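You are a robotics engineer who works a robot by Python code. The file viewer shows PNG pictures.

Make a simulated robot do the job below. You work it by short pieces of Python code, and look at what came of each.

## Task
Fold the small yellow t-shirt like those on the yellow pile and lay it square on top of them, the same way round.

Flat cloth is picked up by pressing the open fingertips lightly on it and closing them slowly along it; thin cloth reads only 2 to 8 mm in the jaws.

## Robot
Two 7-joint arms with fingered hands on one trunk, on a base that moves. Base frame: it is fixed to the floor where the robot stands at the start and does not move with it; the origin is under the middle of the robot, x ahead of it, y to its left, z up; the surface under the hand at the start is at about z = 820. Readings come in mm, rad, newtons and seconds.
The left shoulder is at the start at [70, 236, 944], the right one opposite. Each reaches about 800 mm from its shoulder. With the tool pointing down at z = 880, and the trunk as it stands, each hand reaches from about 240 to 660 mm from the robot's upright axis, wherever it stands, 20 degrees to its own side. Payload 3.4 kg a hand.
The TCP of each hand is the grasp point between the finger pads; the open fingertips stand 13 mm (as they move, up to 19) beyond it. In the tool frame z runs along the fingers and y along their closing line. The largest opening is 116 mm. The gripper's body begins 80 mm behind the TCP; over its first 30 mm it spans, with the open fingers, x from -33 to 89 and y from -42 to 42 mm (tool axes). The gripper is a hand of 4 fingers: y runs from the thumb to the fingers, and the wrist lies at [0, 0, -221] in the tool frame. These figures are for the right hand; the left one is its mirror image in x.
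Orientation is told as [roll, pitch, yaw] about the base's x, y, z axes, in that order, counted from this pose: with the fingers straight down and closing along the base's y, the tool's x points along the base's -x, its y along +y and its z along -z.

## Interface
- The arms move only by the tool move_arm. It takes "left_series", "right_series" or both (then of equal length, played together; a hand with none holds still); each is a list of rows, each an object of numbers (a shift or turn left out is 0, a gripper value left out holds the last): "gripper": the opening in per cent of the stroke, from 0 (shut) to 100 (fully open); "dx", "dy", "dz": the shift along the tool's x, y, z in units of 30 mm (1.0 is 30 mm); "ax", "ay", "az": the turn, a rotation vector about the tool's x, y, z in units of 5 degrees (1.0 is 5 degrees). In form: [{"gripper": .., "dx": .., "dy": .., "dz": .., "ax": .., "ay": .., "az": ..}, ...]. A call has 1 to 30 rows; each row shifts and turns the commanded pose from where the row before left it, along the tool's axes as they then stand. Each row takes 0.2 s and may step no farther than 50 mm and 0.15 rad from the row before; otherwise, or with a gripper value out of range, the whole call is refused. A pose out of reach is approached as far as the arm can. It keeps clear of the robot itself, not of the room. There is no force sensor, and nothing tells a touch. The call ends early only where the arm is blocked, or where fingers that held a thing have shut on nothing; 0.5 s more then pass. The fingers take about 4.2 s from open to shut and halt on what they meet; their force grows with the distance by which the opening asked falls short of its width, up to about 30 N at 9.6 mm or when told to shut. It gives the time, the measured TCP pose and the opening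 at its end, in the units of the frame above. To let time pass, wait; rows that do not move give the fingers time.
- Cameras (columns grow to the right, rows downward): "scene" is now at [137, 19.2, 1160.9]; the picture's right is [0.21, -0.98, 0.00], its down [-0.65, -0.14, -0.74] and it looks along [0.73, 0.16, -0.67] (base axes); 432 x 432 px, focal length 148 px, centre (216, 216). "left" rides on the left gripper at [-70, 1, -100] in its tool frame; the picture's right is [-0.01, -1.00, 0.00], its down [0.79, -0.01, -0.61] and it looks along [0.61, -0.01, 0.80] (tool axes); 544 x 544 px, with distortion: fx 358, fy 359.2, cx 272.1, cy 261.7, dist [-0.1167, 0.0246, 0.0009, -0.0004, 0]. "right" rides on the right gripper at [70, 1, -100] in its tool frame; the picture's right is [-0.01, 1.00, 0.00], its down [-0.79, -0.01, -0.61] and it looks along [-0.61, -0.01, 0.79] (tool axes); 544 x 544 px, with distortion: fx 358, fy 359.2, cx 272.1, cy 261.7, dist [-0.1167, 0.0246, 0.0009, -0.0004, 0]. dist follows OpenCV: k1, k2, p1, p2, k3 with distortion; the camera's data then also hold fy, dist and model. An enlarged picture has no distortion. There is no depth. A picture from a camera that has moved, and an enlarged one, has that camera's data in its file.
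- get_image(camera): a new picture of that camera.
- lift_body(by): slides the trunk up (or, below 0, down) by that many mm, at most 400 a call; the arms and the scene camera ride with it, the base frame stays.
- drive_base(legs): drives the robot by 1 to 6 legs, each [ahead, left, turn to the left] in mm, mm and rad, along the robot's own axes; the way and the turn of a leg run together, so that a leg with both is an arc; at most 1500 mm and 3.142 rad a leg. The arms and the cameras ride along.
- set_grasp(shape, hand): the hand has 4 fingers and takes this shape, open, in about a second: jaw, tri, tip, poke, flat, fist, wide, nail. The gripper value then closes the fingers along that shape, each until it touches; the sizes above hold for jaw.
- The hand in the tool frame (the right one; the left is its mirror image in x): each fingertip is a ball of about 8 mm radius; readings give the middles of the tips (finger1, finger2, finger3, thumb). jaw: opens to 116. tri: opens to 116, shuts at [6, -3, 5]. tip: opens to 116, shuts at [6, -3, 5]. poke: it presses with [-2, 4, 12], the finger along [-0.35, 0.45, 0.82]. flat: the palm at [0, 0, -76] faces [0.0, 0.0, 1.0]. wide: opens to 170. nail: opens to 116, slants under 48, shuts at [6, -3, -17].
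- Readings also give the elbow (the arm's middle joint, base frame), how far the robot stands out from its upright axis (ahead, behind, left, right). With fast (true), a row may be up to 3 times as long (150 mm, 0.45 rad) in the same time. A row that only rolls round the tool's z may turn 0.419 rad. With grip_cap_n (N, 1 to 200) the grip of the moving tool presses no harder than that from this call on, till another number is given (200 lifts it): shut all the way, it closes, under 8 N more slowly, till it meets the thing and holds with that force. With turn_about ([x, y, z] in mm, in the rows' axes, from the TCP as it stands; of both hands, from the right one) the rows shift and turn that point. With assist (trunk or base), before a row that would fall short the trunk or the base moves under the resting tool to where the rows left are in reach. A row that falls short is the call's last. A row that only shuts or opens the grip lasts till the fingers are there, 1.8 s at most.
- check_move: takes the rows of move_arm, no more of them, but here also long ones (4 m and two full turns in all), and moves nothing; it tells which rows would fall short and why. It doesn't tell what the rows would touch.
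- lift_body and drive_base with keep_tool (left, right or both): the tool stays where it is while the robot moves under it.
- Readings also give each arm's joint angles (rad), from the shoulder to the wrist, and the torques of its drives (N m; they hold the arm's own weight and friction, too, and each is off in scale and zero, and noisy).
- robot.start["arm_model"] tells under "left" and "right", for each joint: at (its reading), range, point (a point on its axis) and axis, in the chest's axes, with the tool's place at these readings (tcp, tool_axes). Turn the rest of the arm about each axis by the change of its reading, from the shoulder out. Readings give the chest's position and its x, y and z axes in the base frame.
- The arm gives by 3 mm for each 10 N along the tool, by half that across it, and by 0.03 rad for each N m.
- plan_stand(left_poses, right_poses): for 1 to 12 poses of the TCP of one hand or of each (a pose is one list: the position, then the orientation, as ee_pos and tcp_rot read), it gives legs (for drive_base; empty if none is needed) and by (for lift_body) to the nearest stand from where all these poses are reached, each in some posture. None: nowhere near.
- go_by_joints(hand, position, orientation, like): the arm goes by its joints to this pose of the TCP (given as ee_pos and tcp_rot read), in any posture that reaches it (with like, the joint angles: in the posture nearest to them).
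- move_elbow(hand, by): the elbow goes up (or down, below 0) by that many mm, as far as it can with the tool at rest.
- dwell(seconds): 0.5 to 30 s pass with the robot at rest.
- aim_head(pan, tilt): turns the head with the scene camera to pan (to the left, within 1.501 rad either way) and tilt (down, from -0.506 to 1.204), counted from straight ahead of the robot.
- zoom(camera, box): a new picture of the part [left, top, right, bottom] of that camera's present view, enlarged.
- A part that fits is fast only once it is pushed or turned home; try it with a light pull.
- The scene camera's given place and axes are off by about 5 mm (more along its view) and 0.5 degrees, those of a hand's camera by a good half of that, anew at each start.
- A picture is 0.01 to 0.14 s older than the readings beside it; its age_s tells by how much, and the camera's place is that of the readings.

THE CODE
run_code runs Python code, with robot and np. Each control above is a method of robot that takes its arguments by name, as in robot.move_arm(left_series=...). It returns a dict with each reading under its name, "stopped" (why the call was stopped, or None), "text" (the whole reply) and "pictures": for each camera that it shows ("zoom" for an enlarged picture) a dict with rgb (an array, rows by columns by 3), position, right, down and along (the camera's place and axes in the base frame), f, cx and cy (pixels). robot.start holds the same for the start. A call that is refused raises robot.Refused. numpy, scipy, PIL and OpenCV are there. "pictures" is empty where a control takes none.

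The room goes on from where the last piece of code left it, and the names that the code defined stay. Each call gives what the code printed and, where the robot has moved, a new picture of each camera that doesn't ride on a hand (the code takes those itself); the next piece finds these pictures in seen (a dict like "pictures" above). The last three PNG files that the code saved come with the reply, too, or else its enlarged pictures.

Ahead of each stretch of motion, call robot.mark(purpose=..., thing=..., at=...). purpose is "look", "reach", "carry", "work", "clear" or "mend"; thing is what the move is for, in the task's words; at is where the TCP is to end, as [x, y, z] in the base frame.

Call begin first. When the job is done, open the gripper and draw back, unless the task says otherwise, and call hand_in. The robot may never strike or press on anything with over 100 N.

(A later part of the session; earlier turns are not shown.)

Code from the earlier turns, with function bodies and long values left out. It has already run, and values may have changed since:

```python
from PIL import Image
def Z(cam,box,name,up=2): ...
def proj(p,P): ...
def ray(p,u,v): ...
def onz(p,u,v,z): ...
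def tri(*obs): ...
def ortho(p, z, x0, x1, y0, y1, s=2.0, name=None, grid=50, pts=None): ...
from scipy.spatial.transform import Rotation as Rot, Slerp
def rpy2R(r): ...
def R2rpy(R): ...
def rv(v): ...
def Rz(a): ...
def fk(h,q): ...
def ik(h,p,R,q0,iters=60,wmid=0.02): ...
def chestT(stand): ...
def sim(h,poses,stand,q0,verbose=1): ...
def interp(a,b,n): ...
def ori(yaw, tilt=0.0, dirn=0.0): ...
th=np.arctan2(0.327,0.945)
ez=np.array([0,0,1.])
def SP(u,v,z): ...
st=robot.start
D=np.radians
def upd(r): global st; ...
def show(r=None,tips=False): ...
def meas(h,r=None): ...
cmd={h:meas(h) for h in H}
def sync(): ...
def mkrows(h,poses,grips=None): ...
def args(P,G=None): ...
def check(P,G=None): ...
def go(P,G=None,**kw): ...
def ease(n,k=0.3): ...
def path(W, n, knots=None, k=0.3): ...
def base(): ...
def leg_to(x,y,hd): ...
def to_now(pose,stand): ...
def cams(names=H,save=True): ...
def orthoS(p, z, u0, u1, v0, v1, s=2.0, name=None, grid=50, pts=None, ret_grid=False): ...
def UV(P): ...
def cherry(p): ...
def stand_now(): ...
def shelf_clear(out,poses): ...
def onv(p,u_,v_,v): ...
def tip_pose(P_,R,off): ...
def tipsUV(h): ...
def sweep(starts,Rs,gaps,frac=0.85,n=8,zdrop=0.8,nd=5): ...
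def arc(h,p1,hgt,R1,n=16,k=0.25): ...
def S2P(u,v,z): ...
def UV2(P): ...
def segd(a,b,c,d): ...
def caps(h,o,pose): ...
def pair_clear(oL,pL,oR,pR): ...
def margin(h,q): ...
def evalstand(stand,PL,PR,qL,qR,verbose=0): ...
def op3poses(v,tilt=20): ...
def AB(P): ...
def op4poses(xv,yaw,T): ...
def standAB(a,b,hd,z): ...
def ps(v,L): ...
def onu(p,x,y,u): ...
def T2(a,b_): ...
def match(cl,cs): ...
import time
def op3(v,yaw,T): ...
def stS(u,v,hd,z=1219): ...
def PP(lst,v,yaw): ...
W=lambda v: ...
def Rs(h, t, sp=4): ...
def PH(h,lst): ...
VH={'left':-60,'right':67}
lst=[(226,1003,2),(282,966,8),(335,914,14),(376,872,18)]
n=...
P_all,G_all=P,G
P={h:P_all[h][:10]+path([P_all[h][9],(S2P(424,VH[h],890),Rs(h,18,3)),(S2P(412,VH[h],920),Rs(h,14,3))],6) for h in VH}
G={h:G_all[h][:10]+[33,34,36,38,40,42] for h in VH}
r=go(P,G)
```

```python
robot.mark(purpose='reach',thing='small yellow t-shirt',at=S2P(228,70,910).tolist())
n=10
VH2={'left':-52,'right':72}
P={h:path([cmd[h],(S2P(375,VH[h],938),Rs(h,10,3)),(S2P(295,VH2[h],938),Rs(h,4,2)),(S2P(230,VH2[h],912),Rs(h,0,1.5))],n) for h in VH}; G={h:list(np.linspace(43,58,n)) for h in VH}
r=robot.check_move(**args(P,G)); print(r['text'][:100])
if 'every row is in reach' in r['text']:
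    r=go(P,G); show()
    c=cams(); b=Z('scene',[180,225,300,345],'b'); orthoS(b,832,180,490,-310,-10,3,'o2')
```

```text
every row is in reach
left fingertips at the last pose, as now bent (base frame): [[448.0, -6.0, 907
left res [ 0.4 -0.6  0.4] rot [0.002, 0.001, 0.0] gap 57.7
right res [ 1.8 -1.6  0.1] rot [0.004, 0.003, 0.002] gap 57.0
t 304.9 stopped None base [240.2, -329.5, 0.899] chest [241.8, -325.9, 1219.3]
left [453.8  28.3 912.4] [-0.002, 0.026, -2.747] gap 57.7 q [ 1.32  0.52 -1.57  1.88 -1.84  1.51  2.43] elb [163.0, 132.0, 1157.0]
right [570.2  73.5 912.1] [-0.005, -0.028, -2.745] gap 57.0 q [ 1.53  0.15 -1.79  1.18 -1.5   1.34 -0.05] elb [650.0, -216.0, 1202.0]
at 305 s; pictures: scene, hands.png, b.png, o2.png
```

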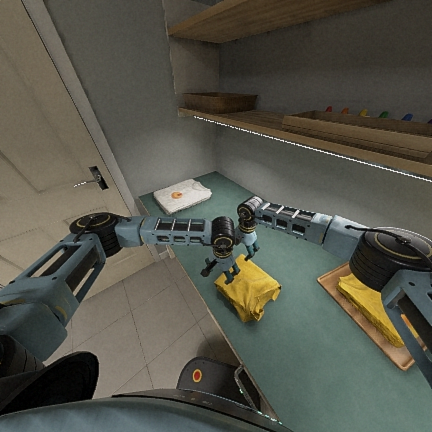

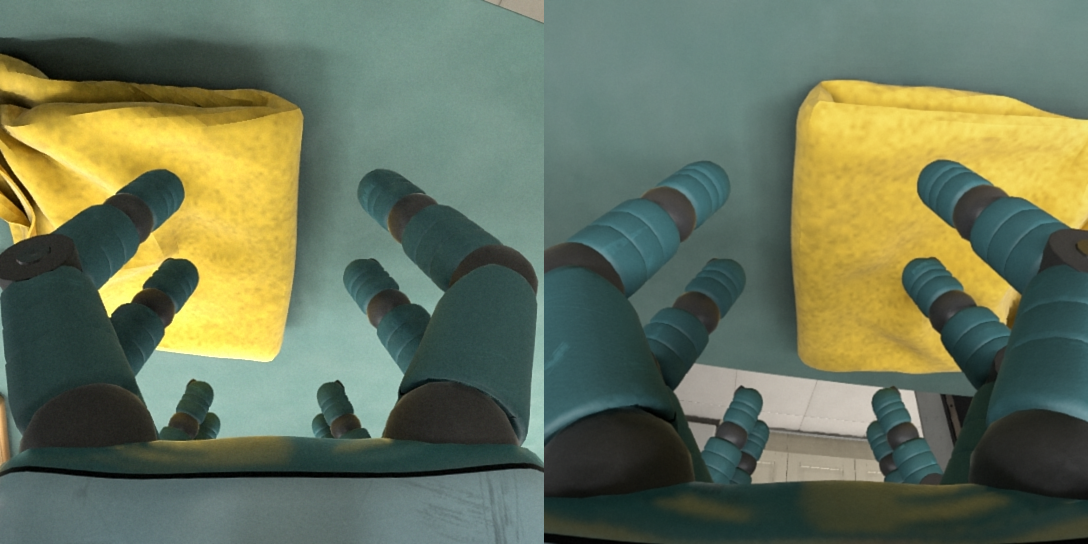

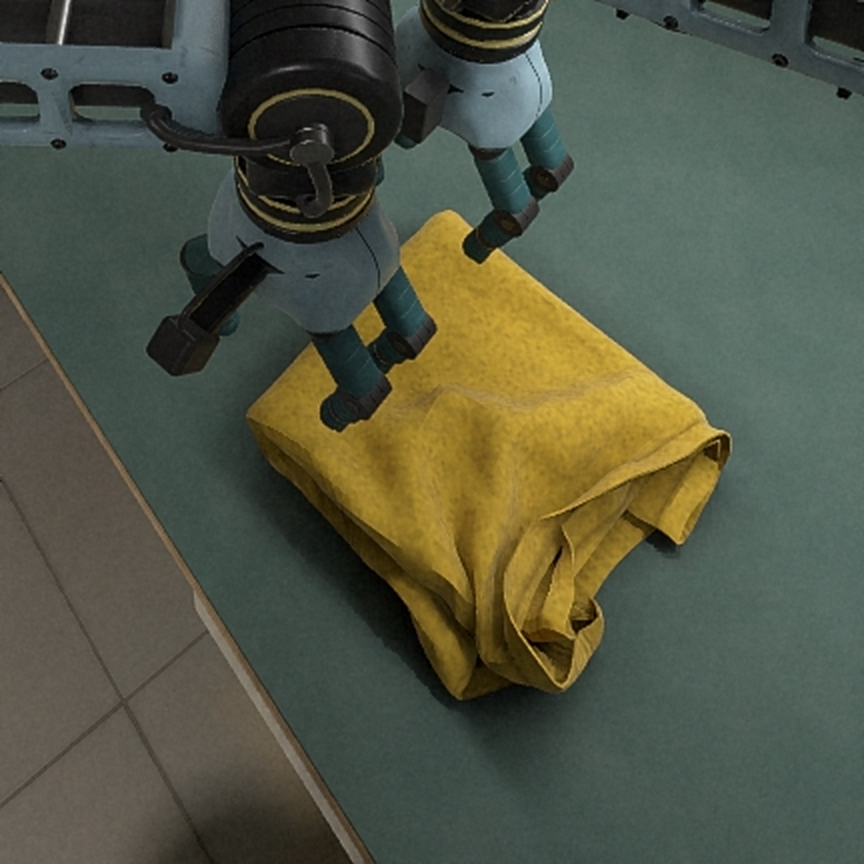

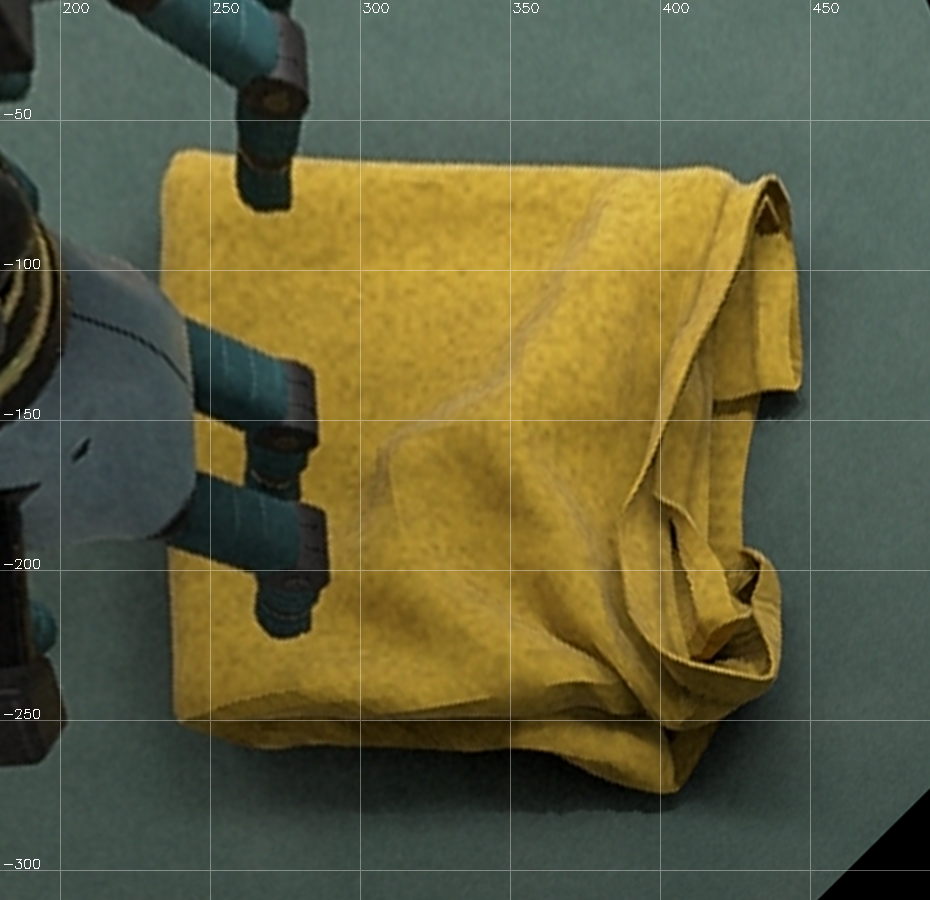

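```python
qR=np.array(st['right_joint angles']); qL=np.array(st['left_joint angles'])
def P4(xv,lst): return [(np.array([926+xv,y,z]),ori(np.pi,D(t),D(90))) for y,z,t in lst]
def one(h,stand,poses,q0):
    o=sim(h,poses,stand,q0,0); return max(x[1]+300*x[2] for x in o),o
t0=time.time()
rows=[]
for zt in (1140,1219):
  for hd in (-12,0,12,24):
    for a in ((335,) if hd<=0 else (310,) if hd<=12 else (285,)):
      for b_ in (-450,-380,-300):
        s=standAB(a,b_,hd,zt)
        out=[]
        for h,xv,q0 in (('left',-60,qL),('right',60,qR)):
            res=[]
            for (y,z) in ((-120,1045),(-250,995),(-378,885)):
                ok=[t for t in (-55,-43,-30,-15,0,15,30,43,55) if one(h,s,P4(xv,[(y,z,t*0.5),(y,z,t)])[1:],q0)[0]<3]
                res.append((min(ok),max(ok)) if ok else None)
            out.append(res)
        print(zt,hd,a,b_,'L',out[0],'R',out[1])
print(time.time()-t0)
```

```text
1140 -12 335 -450 L [(-55, 55), (-55, 55), (-55, 43)] R [None, (30, 55), (0, 55)]
1140 -12 335 -380 L [(-55, 55), (-55, 55), (-55, 15)] R [(55, 55), (15, 55), (-15, 55)]
1140 -12 335 -300 L [(-55, 55), (-55, 30), (-55, 0)] R [(43, 55), (0, 55), (-30, 55)]
1140 0 335 -450 L [(-55, 55), (-55, 55), (-55, 15)] R [(43, 55), (0, 55), (-30, 55)]
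1140 0 335 -380 L [(-55, 55), (-55, 30), (-55, 0)] R [(30, 55), (-15, 55), (-43, 55)]
1140 0 335 -300 L [(-55, 43), (-55, 0), (-55, -30)] R [(15, 55), (-30, 55), (-55, 55)]
1140 12 310 -450 L [(-55, 55), (-55, 30), (-55, -15)] R [(30, 55), (-15, 55), (-43, 55)]
1140 12 310 -380 L [(-55, 43), (-55, 0), (-55, -30)] R [(15, 55), (-30, 55), (-55, 55)]
1140 12 310 -300 L [(-55, 0), (-55, -30), None] R [(0, 55), (-43, 55), (-55, 55)]
1140 24 285 -450 L [None, (-55, -30), None] R [(15, 55), (-15, 55), (-55, 55)]
1140 24 285 -380 L [None, None, None] R [(0, 55), (-43, 55), (-55, 55)]
1140 24 285 -300 L [None, None, None] R [(-15, 55), (-55, 55), (-55, 55)]
1219 -12 335 -450 L [(-55, 55), (-55, 55), (-55, 43)] R [None, (30, 55), (0, 55)]
1219 -12 335 -380 L [(-55, 55), (-55, 55), (-55, 15)] R [(55, 55), (15, 55), (-15, 55)]
1219 -12 335 -300 L [(-55, 55), (-55, 30), (-55, 0)] R [(30, 55), (0, 55), (-15, 55)]
1219 0 335 -450 L [(-55, 55), (-55, 55), (-55, 15)] R [(30, 55), (0, 55), (-30, 55)]
1219 0 335 -380 L [(-55, 55), (-55, 30), (-55, 0)] R [(30, 55), (-15, 55), (-43, 55)]
1219 0 335 -300 L [(-55, 43), (-55, 15), (-55, -30)] R [(15, 55), (-30, 55), (-55, 55)]
1219 12 310 -450 L [(-55, 55), (-55, 30), (-55, -15)] R [(30, 55), (-15, 55), (-43, 55)]
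1219 12 310 -380 L [(-55, 43), (-55, 0), (-55, -43)] R [(15, 55), (-30, 55), (-55, 55)]
1219 12 310 -300 L [(-55, 15), (-55, -30), None] R [(0, 55), (-43, 55), (-55, 55)]
1219 24 285 -450 L [(-15, 0), (-43, -30), None] R [(15, 55), (-30, 55), (-55, 55)]
1219 24 285 -380 L [None, None, None] R [(0, 55), (-43, 55), (-55, 55)]
1219 24 285 -300 L [None, None, None] R [(-15, 55), (-55, 55), (-55, 55)]
27.767701625823975
at 305 s; pictures: none, as the robot has not moved
```

```python
def Rt(h,t,sp=0,yaw=np.pi):
    Rr=ori(yaw,D(t),D(90)); d=(yaw-np.pi) if h=='left' else yaw
    return rv(np.array([np.sin(d),-np.cos(d),0.])*D(sp))@Rr
t0=time.time()
for (zt,hd,a,b_) in ((1219,0,335,-450),(1219,-6,340,-450),(1219,-12,340,-420),(1140,-6,340,-450)):
    s=standAB(a,b_,hd,zt); print(zt,hd,a,b_)
    for (y,z) in ((-120,1045),(-250,995),(-378,885)):
        good=[]
        for tR in (15,30,45,58):
            pR=[(np.array([986,y,z]),Rt('right',tR,3))]; eR,oR=one('right',s,pR,qR)
            if eR>3 or shelf_clear(oR,pR)<12: continue
            okL=[]
            for tL in (-55,-43,-30,-15,0,10,20,30,43,55):
                pL=[(np.array([866,y,z]),Rt('left',tL,6))]; eL,oL=one('left',s,pL,qL)
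                if eL<3 and shelf_clear(oL,pL)>=12: okL.append((tL,round(pair_clear(oL[0],pL[0],oR[0],pR[0]))))
            print('   ',y,z,'tR',tR,'shelfR',shelf_clear(oR,pR),okL)
print(time.time()-t0)
```

```text
1219 0 335 -450
    -120 1045 tR 45 shelfR 32 [(-55, 52), (-43, 52)]
    -120 1045 tR 58 shelfR 69 [(-55, 52), (-43, 52)]
    -250 995 tR 15 shelfR 14 [(-55, 52), (-43, 52), (-30, 52), (-15, 46), (20, 7), (30, -13), (43, -21), (55, -2)]
    -250 995 tR 30 shelfR 38 [(-55, 52), (-43, 52), (-30, 52), (-15, 52), (20, 38), (30, 19), (43, -3), (55, -3)]
    -250 995 tR 45 shelfR 72 [(-55, 52), (-43, 52), (-30, 52), (-15, 52), (20, 42), (30, 38), (43, 15), (55, -1)]
    -250 995 tR 58 shelfR 108 [(-55, 52), (-43, 52), (-30, 52), (-15, 52), (20, 48), (30, 42), (43, 35), (55, 7)]
    -378 885 tR 15 shelfR 87 [(-55, 52), (-43, 52), (-30, 52), (-15, 46), (0, 40), (10, 28), (20, 6)]
    -378 885 tR 30 shelfR 110 [(-55, 52), (-43, 52), (-30, 52), (-15, 52), (0, 45), (10, 41), (20, 30)]
    -378 885 tR 45 shelfR 143 [(-55, 52), (-43, 52), (-30, 52), (-15, 52), (0, 52), (10, 47), (20, 42)]
    -378 885 tR 58 shelfR 177 [(-55, 52), (-43, 52), (-30, 52), (-15, 52), (0, 52), (10, 52), (20, 48)]
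1219 -6 340 -450
    -120 1045 tR 45 shelfR 27 [(-55, 52), (-43, 52)]
    -120 1045 tR 58 shelfR 64 [(-55, 52), (-43, 52)]
    -250 995 tR 15 shelfR 18 [(-55, 52), (-43, 52), (-30, 52), (-15, 46), (55, -9)]
    -250 995 tR 30 shelfR 40 [(-55, 52), (-43, 52), (-30, 52), (-15, 52), (55, -11)]
    -250 995 tR 45 shelfR 74 [(-55, 52), (-43, 52), (-30, 52), (-15, 52), (55, -8)]
    -250 995 tR 58 shelfR 110 [(-55, 52), (-43, 52), (-30, 52), (-15, 52), (55, 2)]
    -378 885 tR 15 shelfR 91 [(-55, 52), (-43, 52), (-30, 52), (-15, 46), (0, 40), (10, 23), (20, -1), (30, -15)]
    -378 885 tR 30 shelfR 116 [(-55, 52), (-43, 52), (-30, 52), (-15, 52), (0, 45), (10, 41), (20, 26), (30, 1)]
    -378 885 tR 45 shelfR 150 [(-55, 52), (-43, 52), (-30, 52), (-15, 52), (0, 52), (10, 47), (20, 42), (30, 23)]
    -378 885 tR 58 shelfR 183 [(-55, 52), (-43, 52), (-30, 52), (-15, 52), (0, 52), (10, 52), (20, 48), (30, 42)]
1219 -12 340 -420
    -120 1045 tR 58 shelfR 57 [(-55, 52), (-43, 52)]
    -250 995 tR 30 shelfR 41 [(-55, 52), (-43, 52), (-30, 52), (-15, 52)]
    -250 995 tR 45 shelfR 73 [(-55, 52), (-43, 52), (-30, 52), (-15, 52)]
    -250 995 tR 58 shelfR 109 [(-55, 52), (-43, 52), (-30, 52), (-15, 52)]
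    -378 885 tR 15 shelfR 97 [(-55, 52), (-43, 52), (-30, 52), (-15, 46), (0, 37), (10, 6), (20, -19), (30, -30)]
    -378 885 tR 30 shelfR 122 [(-55, 52), (-43, 52), (-30, 52), (-15, 52), (0, 45), (10, 41), (20, 10), (30, -15)]
    -378 885 tR 45 shelfR 155 [(-55, 52), (-43, 52), (-30, 52), (-15, 52), (0, 52), (10, 47), (20, 41), (30, 7)]
    -378 885 tR 58 shelfR 185 [(-55, 52), (-43, 52), (-30, 52), (-15, 52), (0, 52), (10, 52), (20, 48), (30, 27)]
1140 -6 340 -450
    -120 1045 tR 58 shelfR 80 [(-55, 52), (-43, 52)]
    -250 995 tR 15 shelfR 34 [(-55, 52), (-43, 52), (-30, 52), (-15, 46), (20, -12), (30, -39), (43, -55), (55, -34)]
    -250 995 tR 30 shelfR 56 [(-55, 52), (-43, 52), (-30, 52), (-15, 52), (20, 37), (30, 11), (43, -18), (55, -25)]
    -250 995 tR 45 shelfR 88 [(-55, 52), (-43, 52), (-30, 52), (-15, 52), (20, 42), (30, 38), (43, 12), (55, -10)]
    -250 995 tR 58 shelfR 125 [(-55, 52), (-43, 52), (-30, 52), (-15, 52), (20, 48), (30, 42), (43, 35), (55, 6)]
    -378 885 tR 15 shelfR 116 [(-55, 52), (-43, 52), (-30, 52), (-15, 46), (0, 40), (10, 24), (20, -1), (30, -20)]
    -378 885 tR 30 shelfR 143 [(-55, 52), (-43, 52), (-30, 52), (-15, 52), (0, 45), (10, 41), (20, 29), (30, 3)]
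    -378 885 tR 45 shelfR 176 [(-55, 52), (-43, 52), (-30, 52), (-15, 52), (0, 52), (10, 47), (20, 42), (30, 31)]
    -378 885 tR 58 shelfR 211 [(-55, 52), (-43, 52), (-30, 52), (-15, 52), (0, 52), (10, 52), (20, 48), (30, 42)]
10.601379871368408
at 305 s; pictures: none, as the robot has not moved
```

```python
lz=Z('left',[100,60,420,380],'l1'); rz=Z('right',[150,60,470,380],'r1')
orthoS(lz,832,200,330,-280,-40,4.2,'o1',grid=20); orthoS(rz,832,200,330,-280,-40,4.2,'o3',grid=20)
a_=Image.open('o1.png'); b_=Image.open('o3.png'); im=Image.new('RGB',(a_.width*2,a_.height)); im.paste(a_,(0,0)); im.paste(b_,(a_.width,0))
lz=Z('left',[100,60,420,380],'l1'); rz=Z('right',[150,60,470,380],'r1'); im.save('o4.png')
```

```text
at 305 s; pictures: l1.png, r1.png, o4.png
```

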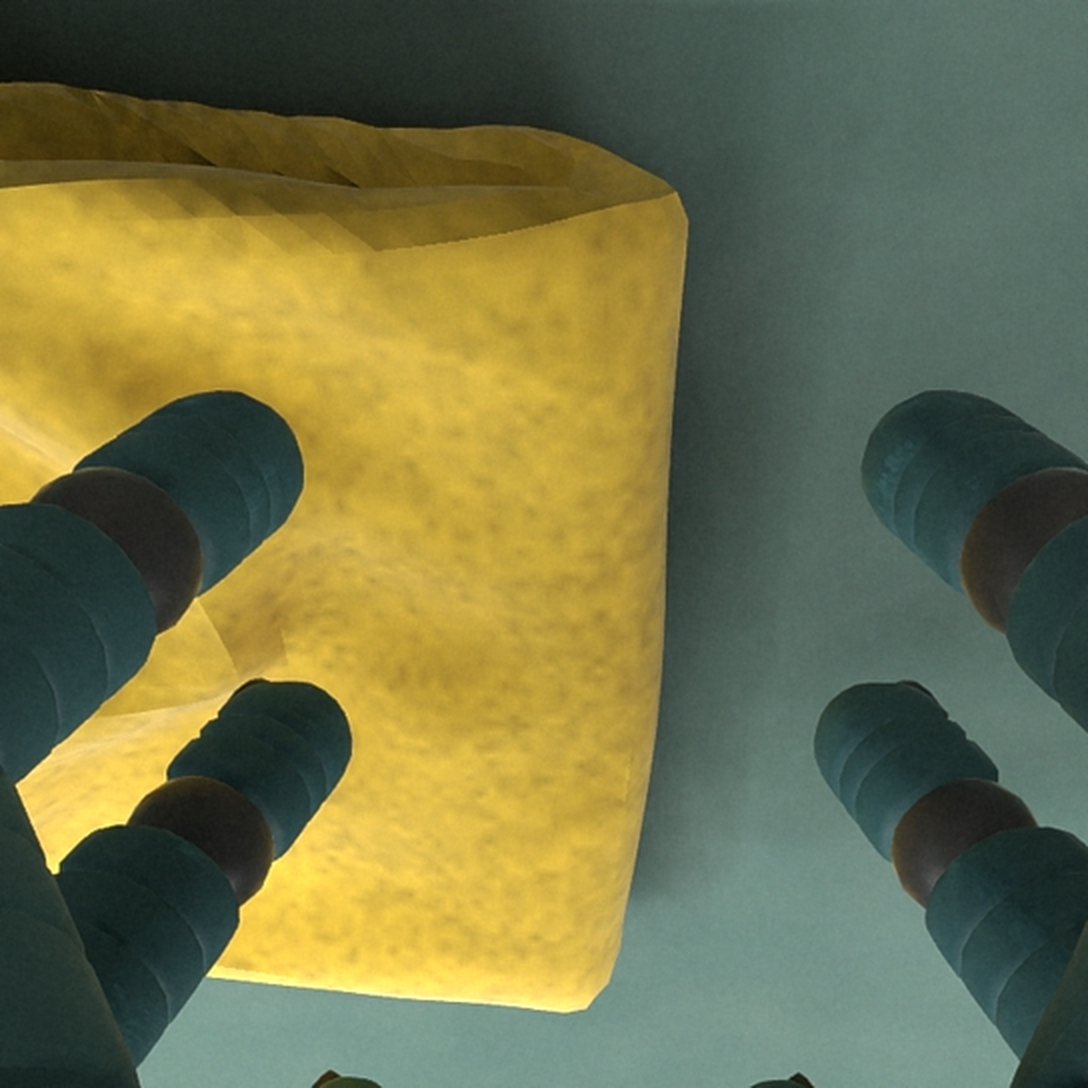

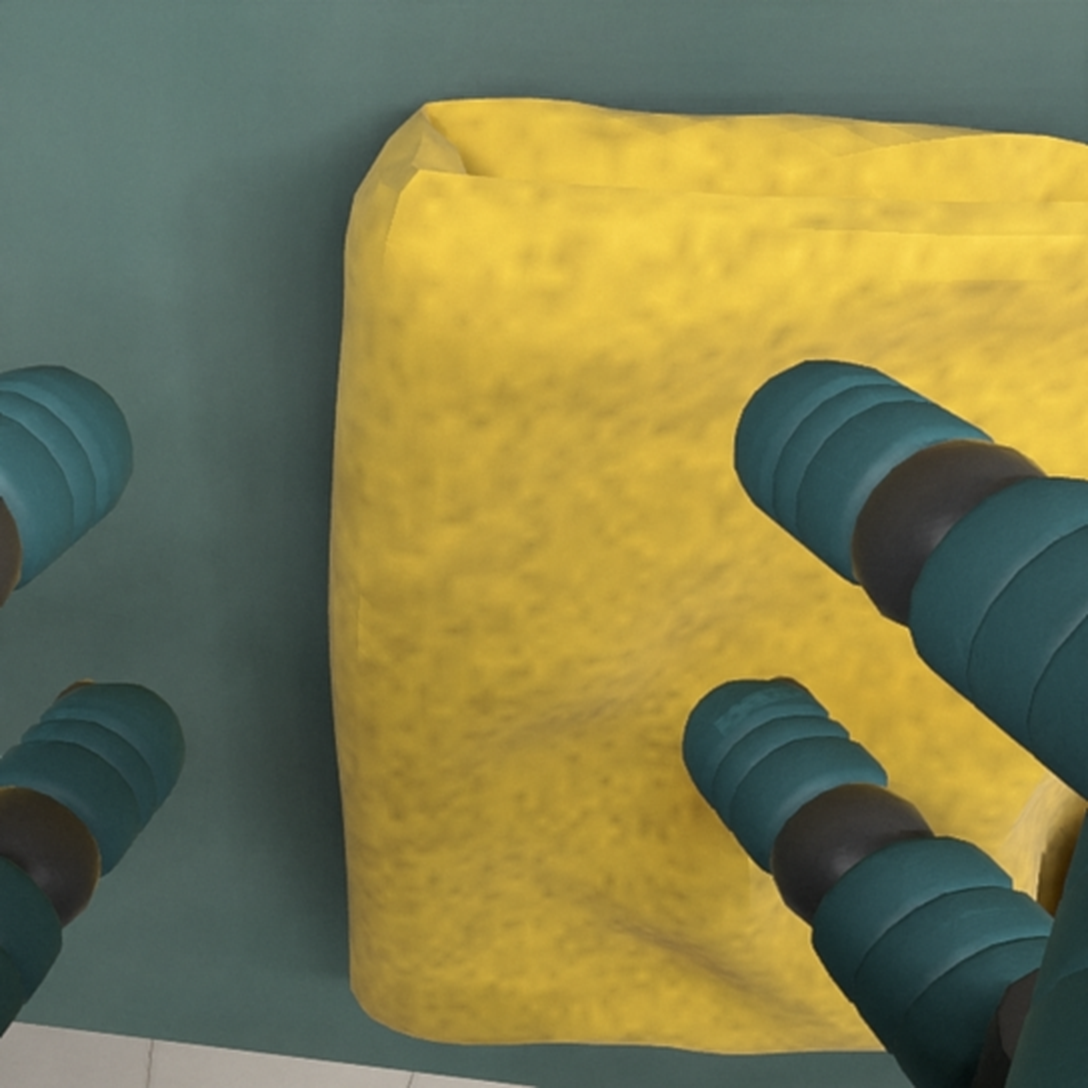

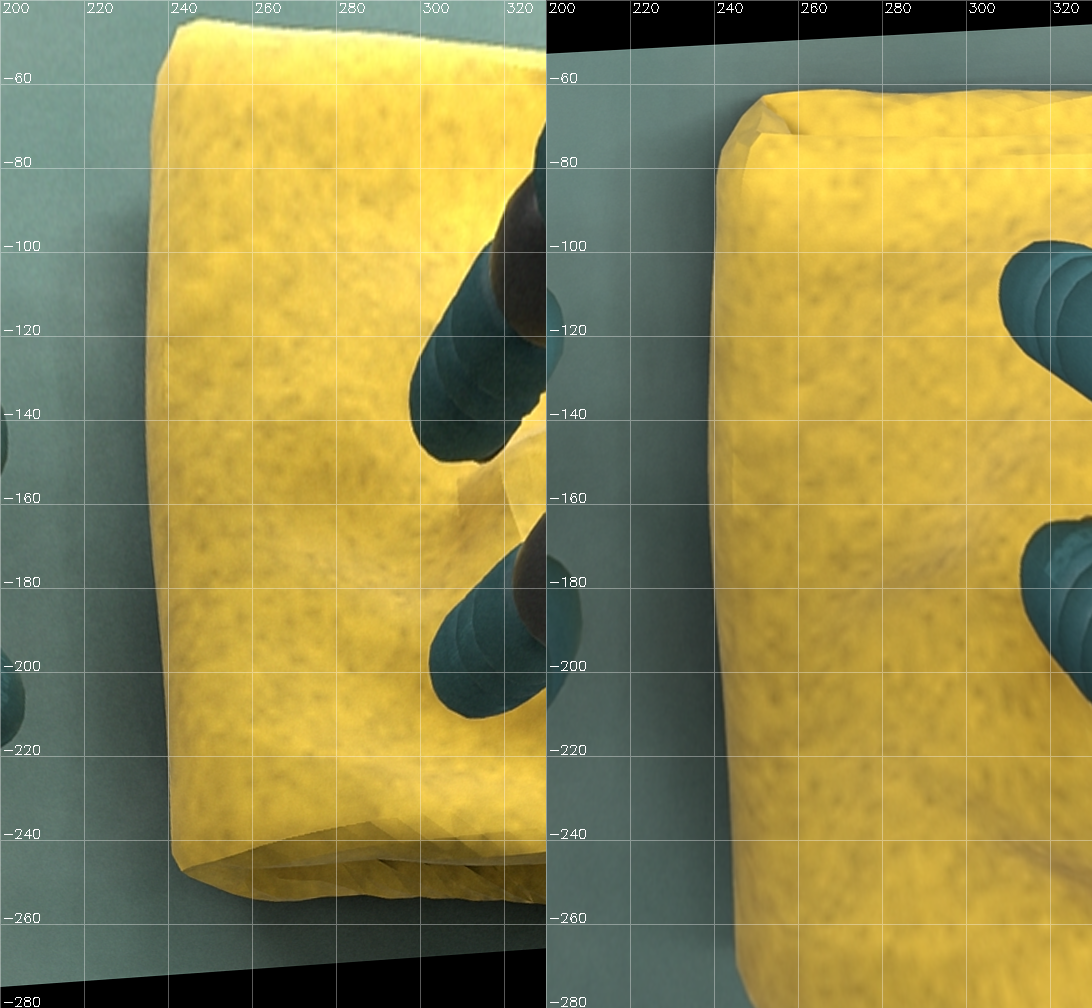

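```python
tl=D(18); g0=42; frac=0.8
dirU=th+D(1.8)-D(90); e_u=np.array([np.cos(dirU),np.sin(dirU),0])
def Rgrip(h,t,sp):
    Rr=ori(th+D(181.8),t,dirU); d=th+D(1.8) if h=='left' else th+D(181.8)
    return rv(np.array([np.sin(d),-np.cos(d),0.])*D(sp))@Rr
nose={'left':SP(242,-221,0),'right':SP(238,-96,0)}
P={};G={}
for h in nose:
    Rr=Rgrip(h,tl,1.0)
    inner0=-11+(g0+16)*np.cos(tl)
    def tcp(g):
        half=max(g,4)/2+8; iu=inner0-(1-frac)*(g0-g)/2*np.cos(tl)
        return nose[h]+e_u*(iu-half*np.cos(tl)-5*np.sin(tl))+ez*(828.3+half*np.sin(tl)+5*np.cos(tl))
    A=path([cmd[h],(tcp(g0)+ez*28-e_u*2,Rr),(tcp(g0),Rr)],10,knots=[0,2,3],k=0.35); g=list(np.linspace(55,g0,6))+[g0]*4
    for i in range(1,10):
        gi=g0*(1-i/9); A.append((tcp(gi),Rr)); g.append(gi)
    A+=[A[-1]]*2; g+=[0,0]; P[h]=A; G[h]=g
robot.mark(purpose='reach',thing='small yellow t-shirt',at=P['right'][-1][0].tolist())
print(evalstand(stand_now(),P['left'][::4],P['right'][::4],qL,qR))
r=robot.check_move(**args(P,G)); print(r['text'][:100])
if 'every row is in reach' in r['text']:
    go(P,G); show(tips=True); c=cams(); b=Z('scene',[180,225,300,345],'b')
```

```text
(8, np.float64(-0.04), 13, 136)
right hand would fall short: row 7, 8 (row 7: joint 2 at its end (1 is at the shoulder); short by 5.
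at 305 s; pictures: scene
```

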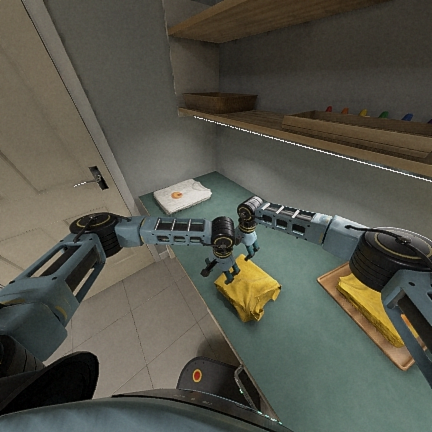

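```python
def plan_grip(TL):
    P={};G={}
    for h in nose:
        tl=D(TL[h]); Rr=Rgrip(h,tl,1.0)
        inner0=-11+(g0+16)*np.cos(tl)
        def tcp(g):
            half=max(g,4)/2+8; iu=inner0-(1-frac)*(g0-g)/2*np.cos(tl)
            return nose[h]+e_u*(iu-half*np.cos(tl)-5*np.sin(tl))+ez*(828.5+half*np.sin(tl)+5*np.cos(tl))
        A=path([cmd[h],(tcp(g0)+ez*28-e_u*2,Rr),(tcp(g0),Rr)],10,knots=[0,2,3],k=0.35); g=list(np.linspace(55,g0,6))+[g0]*4
        for i in range(1,10):
            gi=g0*(1-i/9); A.append((tcp(gi),Rr)); g.append(gi)
        A+=[A[-1]]*2; g+=[0,0]; P[h]=A; G[h]=g
    return P,G
for t in (15,13,11):
    P,G=plan_grip({'left':15,'right':t})
    print(t,evalstand(stand_now(),P['left'][::2],P['right'][::2],qL,qR),[o[0].round(2) for o in sim('right',P['right'][:10],stand_now(),qR,0)[-1:]])
    r=robot.check_move(**args(P,G)); print(r['text'][:200])
```

```text
15 (0, np.float64(0.11), 17, 136) [array([ 1.27, -0.29, -1.69,  0.39, -1.73,  1.55, -0.32])]
every row is in reach
left fingertips at the last pose, as now bent (base frame): [[458.0, -29.0, 841.0], [493.0, -14.0, 841.0], [468.0, 52.0, 823.0], [432.0, 38.0, 822.0]]
right fingertips at the las
13 (0, np.float64(0.21), 17, 136) [array([ 1.28, -0.19, -1.71,  0.56, -1.7 ,  1.52, -0.25])]
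every row is in reach
left fingertips at the last pose, as now bent (base frame): [[458.0, -29.0, 841.0], [493.0, -14.0, 841.0], [468.0, 52.0, 823.0], [432.0, 38.0, 822.0]]
right fingertips at the las
11 (0, np.float64(0.28), 18, 135) [array([ 1.29, -0.13, -1.71,  0.67, -1.68,  1.48, -0.2 ])]
every row is in reach
left fingertips at the last pose, as now bent (base frame): [[458.0, -29.0, 841.0], [493.0, -14.0, 841.0], [468.0, 52.0, 823.0], [432.0, 38.0, 822.0]]
right fingertips at the las
at 305 s; pictures: scene
```

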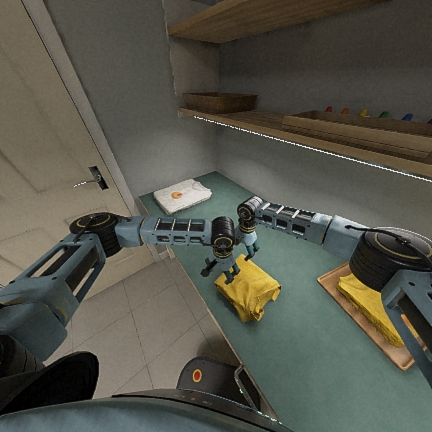

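```python
P,G=plan_grip({'left':13,'right':13})
r=robot.check_move(**args(P,G)); print(r['text'][:30])
if 'every row is in reach' in r['text']:
    go(P,G); show(tips=True); c=cams(); b=Z('scene',[180,225,300,345],'b')
```

```text
every row is in reach
left fin
left res [-0.1  0.7  3.4] rot [0.0, -0.001, 0.002] gap 18.5
right res [ 0.1 -0.6  1.8] rot [0.001, 0.004, -0.002] gap 18.2
t 309.7 stopped None base [240.2, -329.5, 0.899] chest [240.0, -325.9, 1219.4]
left [461.6  13.7 839. ] [0.227, 0.019, -2.775] gap 18.5 q [ 1.13  0.54 -1.56  1.72 -1.81  1.26  2.2 ] elb [148.0, 122.0, 1114.0]
   tips [[-19.6, 9.1, 0.8], [19.1, 9.4, 0.7], [19.3, -9.5, 0.7], [-19.2, -10.7, 0.6]] tq [8.1, -1.05, 3.02, 2.72, 0.65, -0.2, 0.07]
right [578.6  57.  837.4] [0.225, -0.021, -2.779] gap 18.2 q [ 1.37 -0.09 -1.89  0.76 -1.51  1.44 -0.17] elb [591.9, -184.0, 1157.0]
   tips [[19.6, 7.4, 0.3], [-19.1, 9.3, 1.0], [-19.0, -11.3, 0.6], [19.4, -9.8, 1.2]] tq [18.21, -0.28, 1.11, -0.81, -0.45, 0.39, 0.13]
at 311 s; pictures: scene, hands.png, b.png
```

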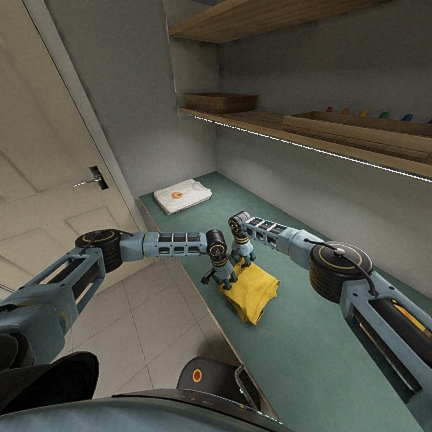

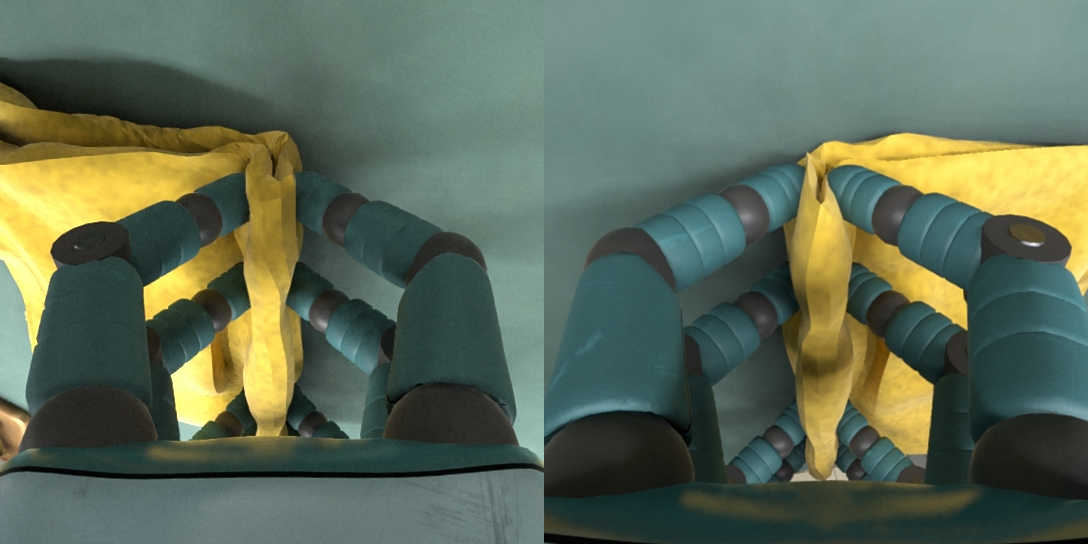

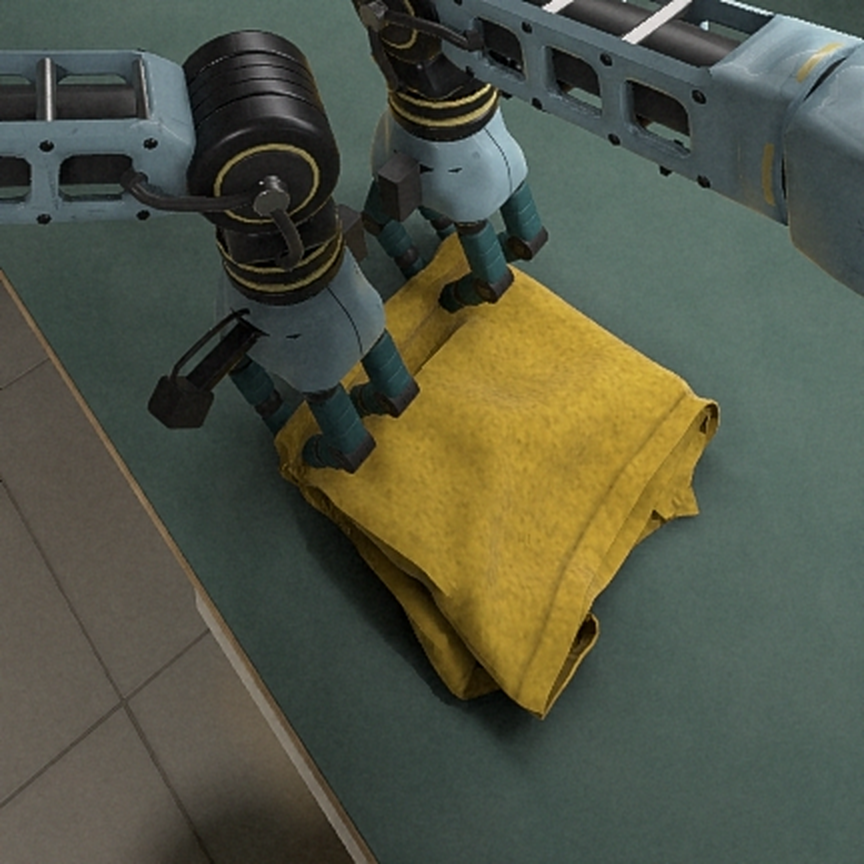

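```python
sync()
SPILE=standAB(338,-425,-3,1219)
XC=928.; SEP=61.5
def lay(y,z,tL,tR,xc=None,ang=0.,spL=4,spR=3):
    xc=XC if xc is None else xc; out={}
    ex_=np.array([np.cos(ang),np.sin(ang),0]); 
    for h,t,s,sp in (('left',tL,-1,spL),('right',tR,1,spR)):
        Rr=Rz(ang)@Rt(h,t,sp)
        # (y,z) is the point 8 mm beyond the TCP, where the cloth leaves the pinch
        out[h]=(np.array([xc,y,z])+ex_*s*SEP-Rr[:,2]*8,Rr)
    return out
pre=lay(-125,1060,-50,56,spL=0,spR=0)
rel={h:to_now(pre[h],SPILE) for h in pre}
print({h:(rel[h][0].round(0),UV2(rel[h][0]).round(0)) for h in rel})
qR=np.array(st['right_joint angles']); qL=np.array(st['left_joint angles'])
P={}
for h in rel:
    p0,R0_=cmd[h]; sl=Slerp([0,1],Rot.from_matrix([R0_,rel[h][1]]))
    Rv=Rgrip(h,D(0 if h=='left' else 12),2)
    sl2=Slerp([0,1],Rot.from_matrix([Rv,rel[h][1]]))
    P[h]=path([cmd[h],(p0+ez*45+e_u*14,Rgrip(h,D(9 if h=='left' else 12),1.5)),(p0+ez*125+e_u*22,Rv),(p0+ez*195+(rel[h][0]-p0)*np.array([.25,.25,0]),sl2(0.4).as_matrix()),rel[h]],24,knots=[0,1,2.3,4,6.6],k=0.2)
G={h:[0]*24 for h in P}
print('sep',[round(np.linalg.norm(a[0]+a[1][:,2]*5-b_[0]-b_[1][:,2]*5)) for a,b_ in zip(P['left'],P['right'])])
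print('lift',evalstand(stand_now(),P['left'][::2]+P['left'][-1:],P['right'][::2]+P['right'][-1:],qL,qR))
a_=sim('left',P['left'],stand_now(),qL,0)[-1][0]; b_=sim('right',P['right'],stand_now(),qR,0)[-1][0]; print(a_.round(2),b_.round(2))
r=robot.check_move(**args(P,G)); print(r['text'][:500])
# shelf clearance along the drive
s0=np.array(stand_now()); s1_=np.array(SPILE)
for f in np.linspace(0.4,1,7):
    s=s0+(s1_-s0)*f; Rr=Rz(s[2]-SPILE[2])
    pp={h:[(Rr@(pre[h][0]-np.r_[SPILE[:2],0])+np.r_[s[:2],0],Rr@pre[h][1])] for h in pre}
    print(round(f,1),((pp['left'][0][0]+pp['right'][0][0])/2).round(0),evalstand(tuple(s),pp['left'],pp['right'],a_,b_))
LAY=[lay(-125,1060,-50,56,spL=0,spR=0),lay(-190,1030,-44,50,spL=1,spR=1),lay(-260,975,-22,45),lay(-325,915,2,45),lay(-370,885,16,45)]
PL=path([w['left'] for w in LAY],14); PR=path([w['right'] for w in LAY],14)
oL=sim('left',PL,SPILE,a_,2); oR=sim('right',PR,SPILE,b_,2)
print([(shelf_clear([x],[p]),shelf_clear([y],[q]),round(pair_clear(x,p,y,q))) for x,p,y,q in zip(oL,PL,oR,PR)])
```

```text
{'left': (array([ 407.,  154., 1065.]), array([  97.,  -48., 1065.])), 'right': (array([ 505.,  229., 1064.]), array([  63.,   71., 1064.]))}
sep [125, 125, 125, 125, 125, 124, 124, 124, 124, 124, 124, 123, 123, 123, 122, 122, 122, 122, 122, 122, 122, 123, 123, 123]
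lift (0, np.float64(0.33), 18, 82)
[ 1.48  1.07 -1.49  1.59 -0.78  1.28  1.82] [ 1.36  0.1  -1.28  0.92 -1.21  0.92 -0.87]
every row is in reach
left fingertips at the last pose, as now bent (base frame): [[400.0, 134.0, 1070.0], [428.0, 160.0, 1069.0], [420.0, 169.0, 1055.0], [391.0, 144.0, 1054.0]]
right fingertips at the last pose, as now bent (base frame): [[522.0, 238.0, 1057.0], [494.0, 211.0, 1054.0], [487.0, 219.0, 1071.0], [514.0, 245.0, 1070.0]]
0.4 [ 668.   91. 1065.] (0, np.float64(0.52), 56, 33)
0.5 [ 717.   60. 1065.] (0, np.float64(0.52), 56, 34)
0.6 [ 765.   27. 1065.] (0, np.float64(0.52), 56, 41)
0.7 [ 810.   -8. 1065.] (0, np.float64(0.52), 56, 25)
0.8 [ 852.  -46. 1065.] (0, np.float64(0.52), 56, 14)
0.9 [ 891.  -85. 1065.] (0, np.float64(0.52), 56, 16)
1.0 [ 928. -125. 1065.] (0, np.float64(0.52), 56, 21)
l [ 866. -129. 1061.] [ 1.47  1.08 -1.49  1.64 -0.8   1.26  1.85] err 0 0.0 elb [ 577.  137. 1207.]
l [ 866. -172. 1042.] [ 1.47  1.01 -1.51  1.73 -0.92  1.15  1.98] err 0 0.0 elb [ 595.  127. 1205.]
l [ 866. -222. 1011.] [ 1.55  0.85 -1.62  1.81 -1.18  1.07  2.26] err 0 0.0 elb [ 631.  103. 1214.]
l [ 866. -262.  978.] [ 1.6   0.63 -1.71  1.8  -1.44  1.11  2.55] err 0 0.0 elb [ 673.   59. 1222.]
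l [ 866. -300.  944.] [ 1.54  0.35 -1.71  1.67 -1.63  1.29  2.75] err 0 0.0 elb [ 711.   -6. 1209.]
l [ 866. -339.  913.] [ 1.44  0.04 -1.7   1.41 -1.78  1.5   2.83] err 0 0.0 elb [ 728.  -89. 1181.]
l [ 866. -367.  896.] [ 1.38 -0.18 -1.71  1.16 -1.85  1.61  2.81] err 0 0.0 elb [ 723. -151. 1165.]
r [ 990. -138. 1062.] [ 1.36  0.14 -1.29  0.99 -1.22  0.91 -0.83] err 0 0.0 elb [ 790. -550. 1170.]
r [ 990. -169. 1049.] [ 1.35  0.23 -1.31  1.07 -1.23  0.94 -0.81] err 0 0.0 elb [ 791. -575. 1168.]
r [ 990. -216. 1022.] [ 1.33  0.35 -1.34  1.16 -1.24  0.98 -0.81] err 0 0.0 elb [ 788. -607. 1162.]
r [ 990. -259.  986.] [ 1.28  0.44 -1.36  1.2  -1.24  1.01 -0.86] err 0 0.0 elb [ 782. -632. 1152.]
r [ 990. -300.  948.] [ 1.2   0.53 -1.35  1.23 -1.22  1.   -0.96] err 0 0.0 elb [ 770. -657. 1135.]
r [ 990. -342.  912.] [ 1.12  0.6  -1.33  1.22 -1.19  1.   -1.08] err 0 0.0 elb [ 757. -678. 1121.]
r [ 990. -370.  894.] [ 1.08  0.65 -1.31  1.2  -1.17  1.01 -1.17] err 0 0.0 elb [ 749. -690. 1115.]
[(22, 51, 56), (24, 51, 55), (28, 53, 54), (28, 56, 54), (27, 64, 55), (27, 73, 55), (31, 84, 55), (36, 97, 55), (44, 110, 55), (56, 124, 55), (68, 135, 51), (81, 143, 49), (91, 148, 47), (98, 150, 46)]
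at 314 s; pictures: scene
```

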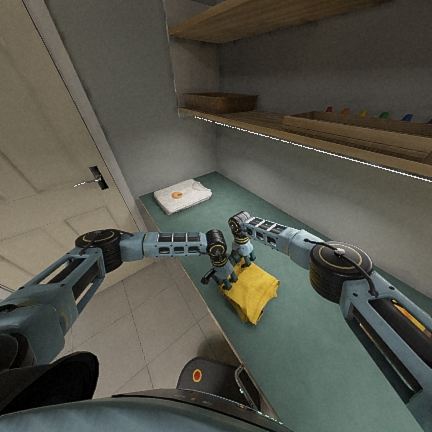

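```python
pre=lay(-125,1060,-56,56,spL=0,spR=0)
rel={h:to_now(pre[h],SPILE) for h in pre}
P={}
for h in rel:
    p0,R0_=cmd[h]
    Rv=Rgrip(h,D(0 if h=='left' else 12),2)
    sl2=Slerp([0,1],Rot.from_matrix([Rv,rel[h][1]]))
    P[h]=path([cmd[h],(p0+ez*45+e_u*14,Rgrip(h,D(9 if h=='left' else 12),1.5)),(p0+ez*125+e_u*22,Rv),(p0+ez*195+(rel[h][0]-p0)*np.array([.25,.25,0]),sl2(0.4).as_matrix()),rel[h]],24,knots=[0,1,2.3,4,6.6],k=0.2)
G={h:[0]*24 for h in P}
robot.mark(purpose='carry',thing='small yellow t-shirt',at=rel['right'][0].tolist())
r=robot.check_move(**args(P,G)); print(r['text'][:30])
if 'every row is in reach' in r['text']:
    go(P,G); show(tips=True); c=cams(); b=Z('scene',[130,170,270,310],'b')
```

```text
every row is in reach
left fin
left res [ 2.1 -1.2 -2.3] rot [-0.001, 0.002, -0.001] gap 15.0
right res [-0.  -2.1 -2.4] rot [0.001, -0.006, -0.001] gap 16.1
t 320.8 stopped None base [240.2, -329.5, 0.899] chest [241.1, -325.2, 1218.8]
left [ 408.9  152.9 1062.2] [0.977, -0.002, -2.381] gap 15.0 q [ 1.07  1.02 -1.    1.57 -0.9   1.39  1.86] elb [20.0, 128.0, 1155.0]
   tips [[-19.5, 11.3, 3.2], [19.5, 10.5, 3.0], [19.1, -8.8, 0.7], [-18.3, -9.4, 1.2]] tq [10.56, 2.92, 6.17, 1.69, 0.82, -0.21, 0.1]
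right [ 505.   227.2 1062.1] [-0.974, 0.005, -2.381] gap 16.1 q [ 1.36  0.12 -1.27  0.97 -1.24  0.91 -0.84] elb [641.0, -214.0, 1169.0]
   tips [[19.4, 6.3, -0.7], [-18.6, 6.3, 0.2], [-18.9, -12.7, 3.3], [19.2, -11.4, 2.0]] tq [23.76, -1.91, 3.6, 1.65, 0.59, -0.49, 0.03]
at 321 s; pictures: scene, hands.png, b.png
```

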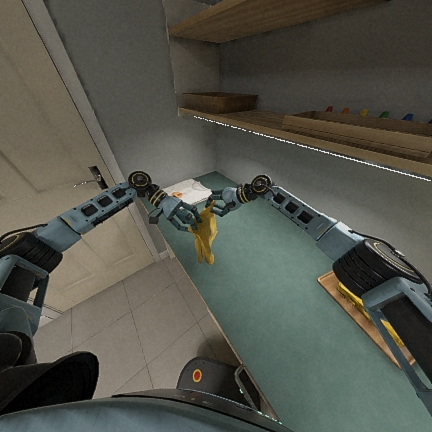

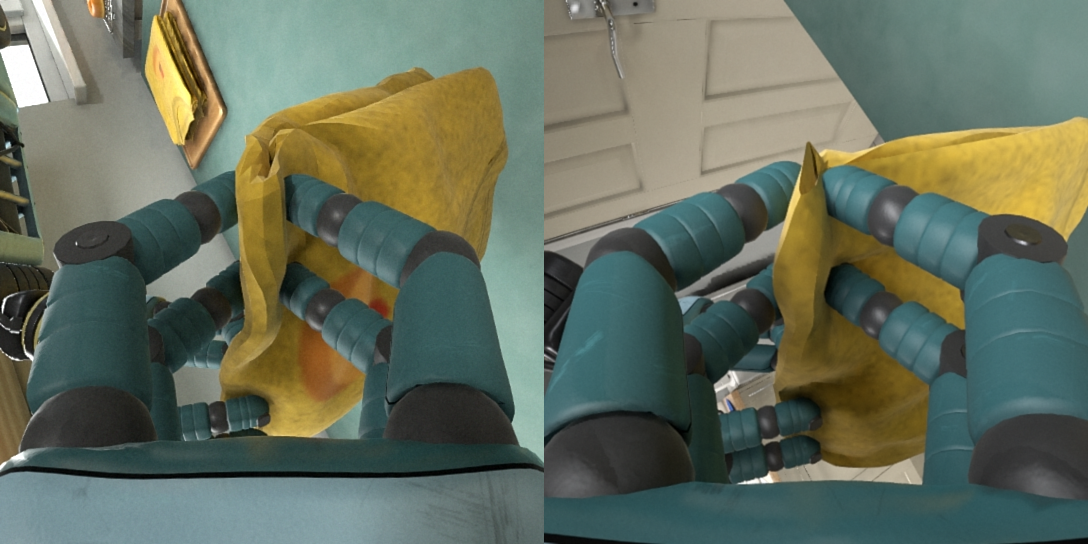

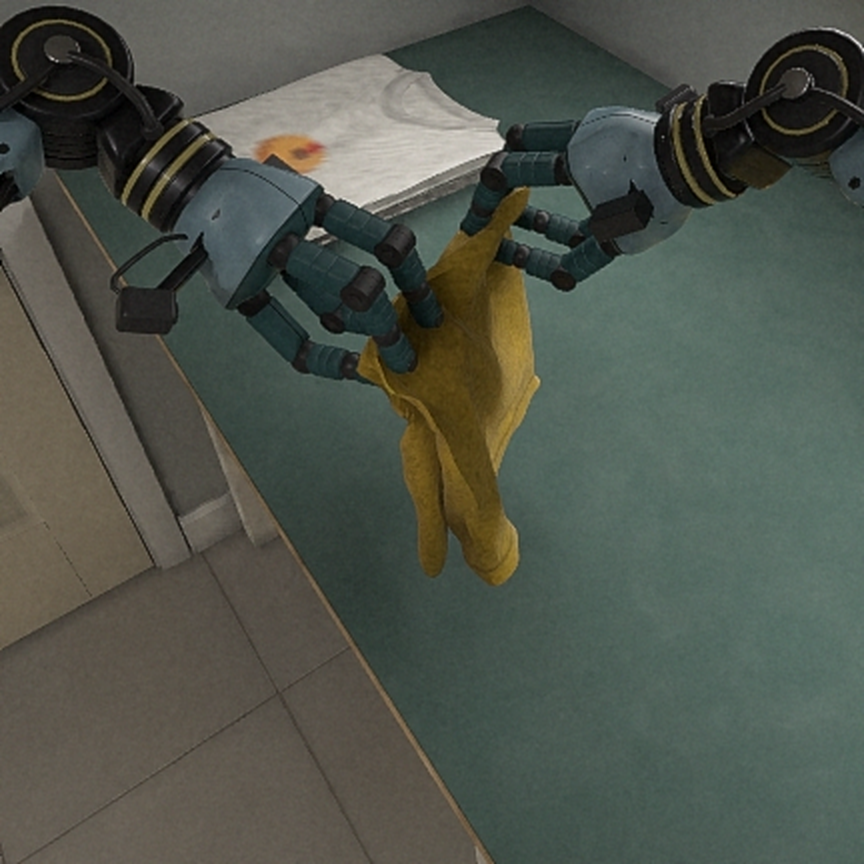

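```python
lz=Z('left',[300,20,544,264],'l1')
lp=Z('left',[100,0,280,180],'l2')
print(type(c), c.keys() if isinstance(c,dict) else len(c))
b=Z('scene',[165,200,245,280],'b')
```

```text
<class 'dict'> dict_keys(['left', 'right'])
at 321 s; pictures: l1.png, l2.png, b.png
```

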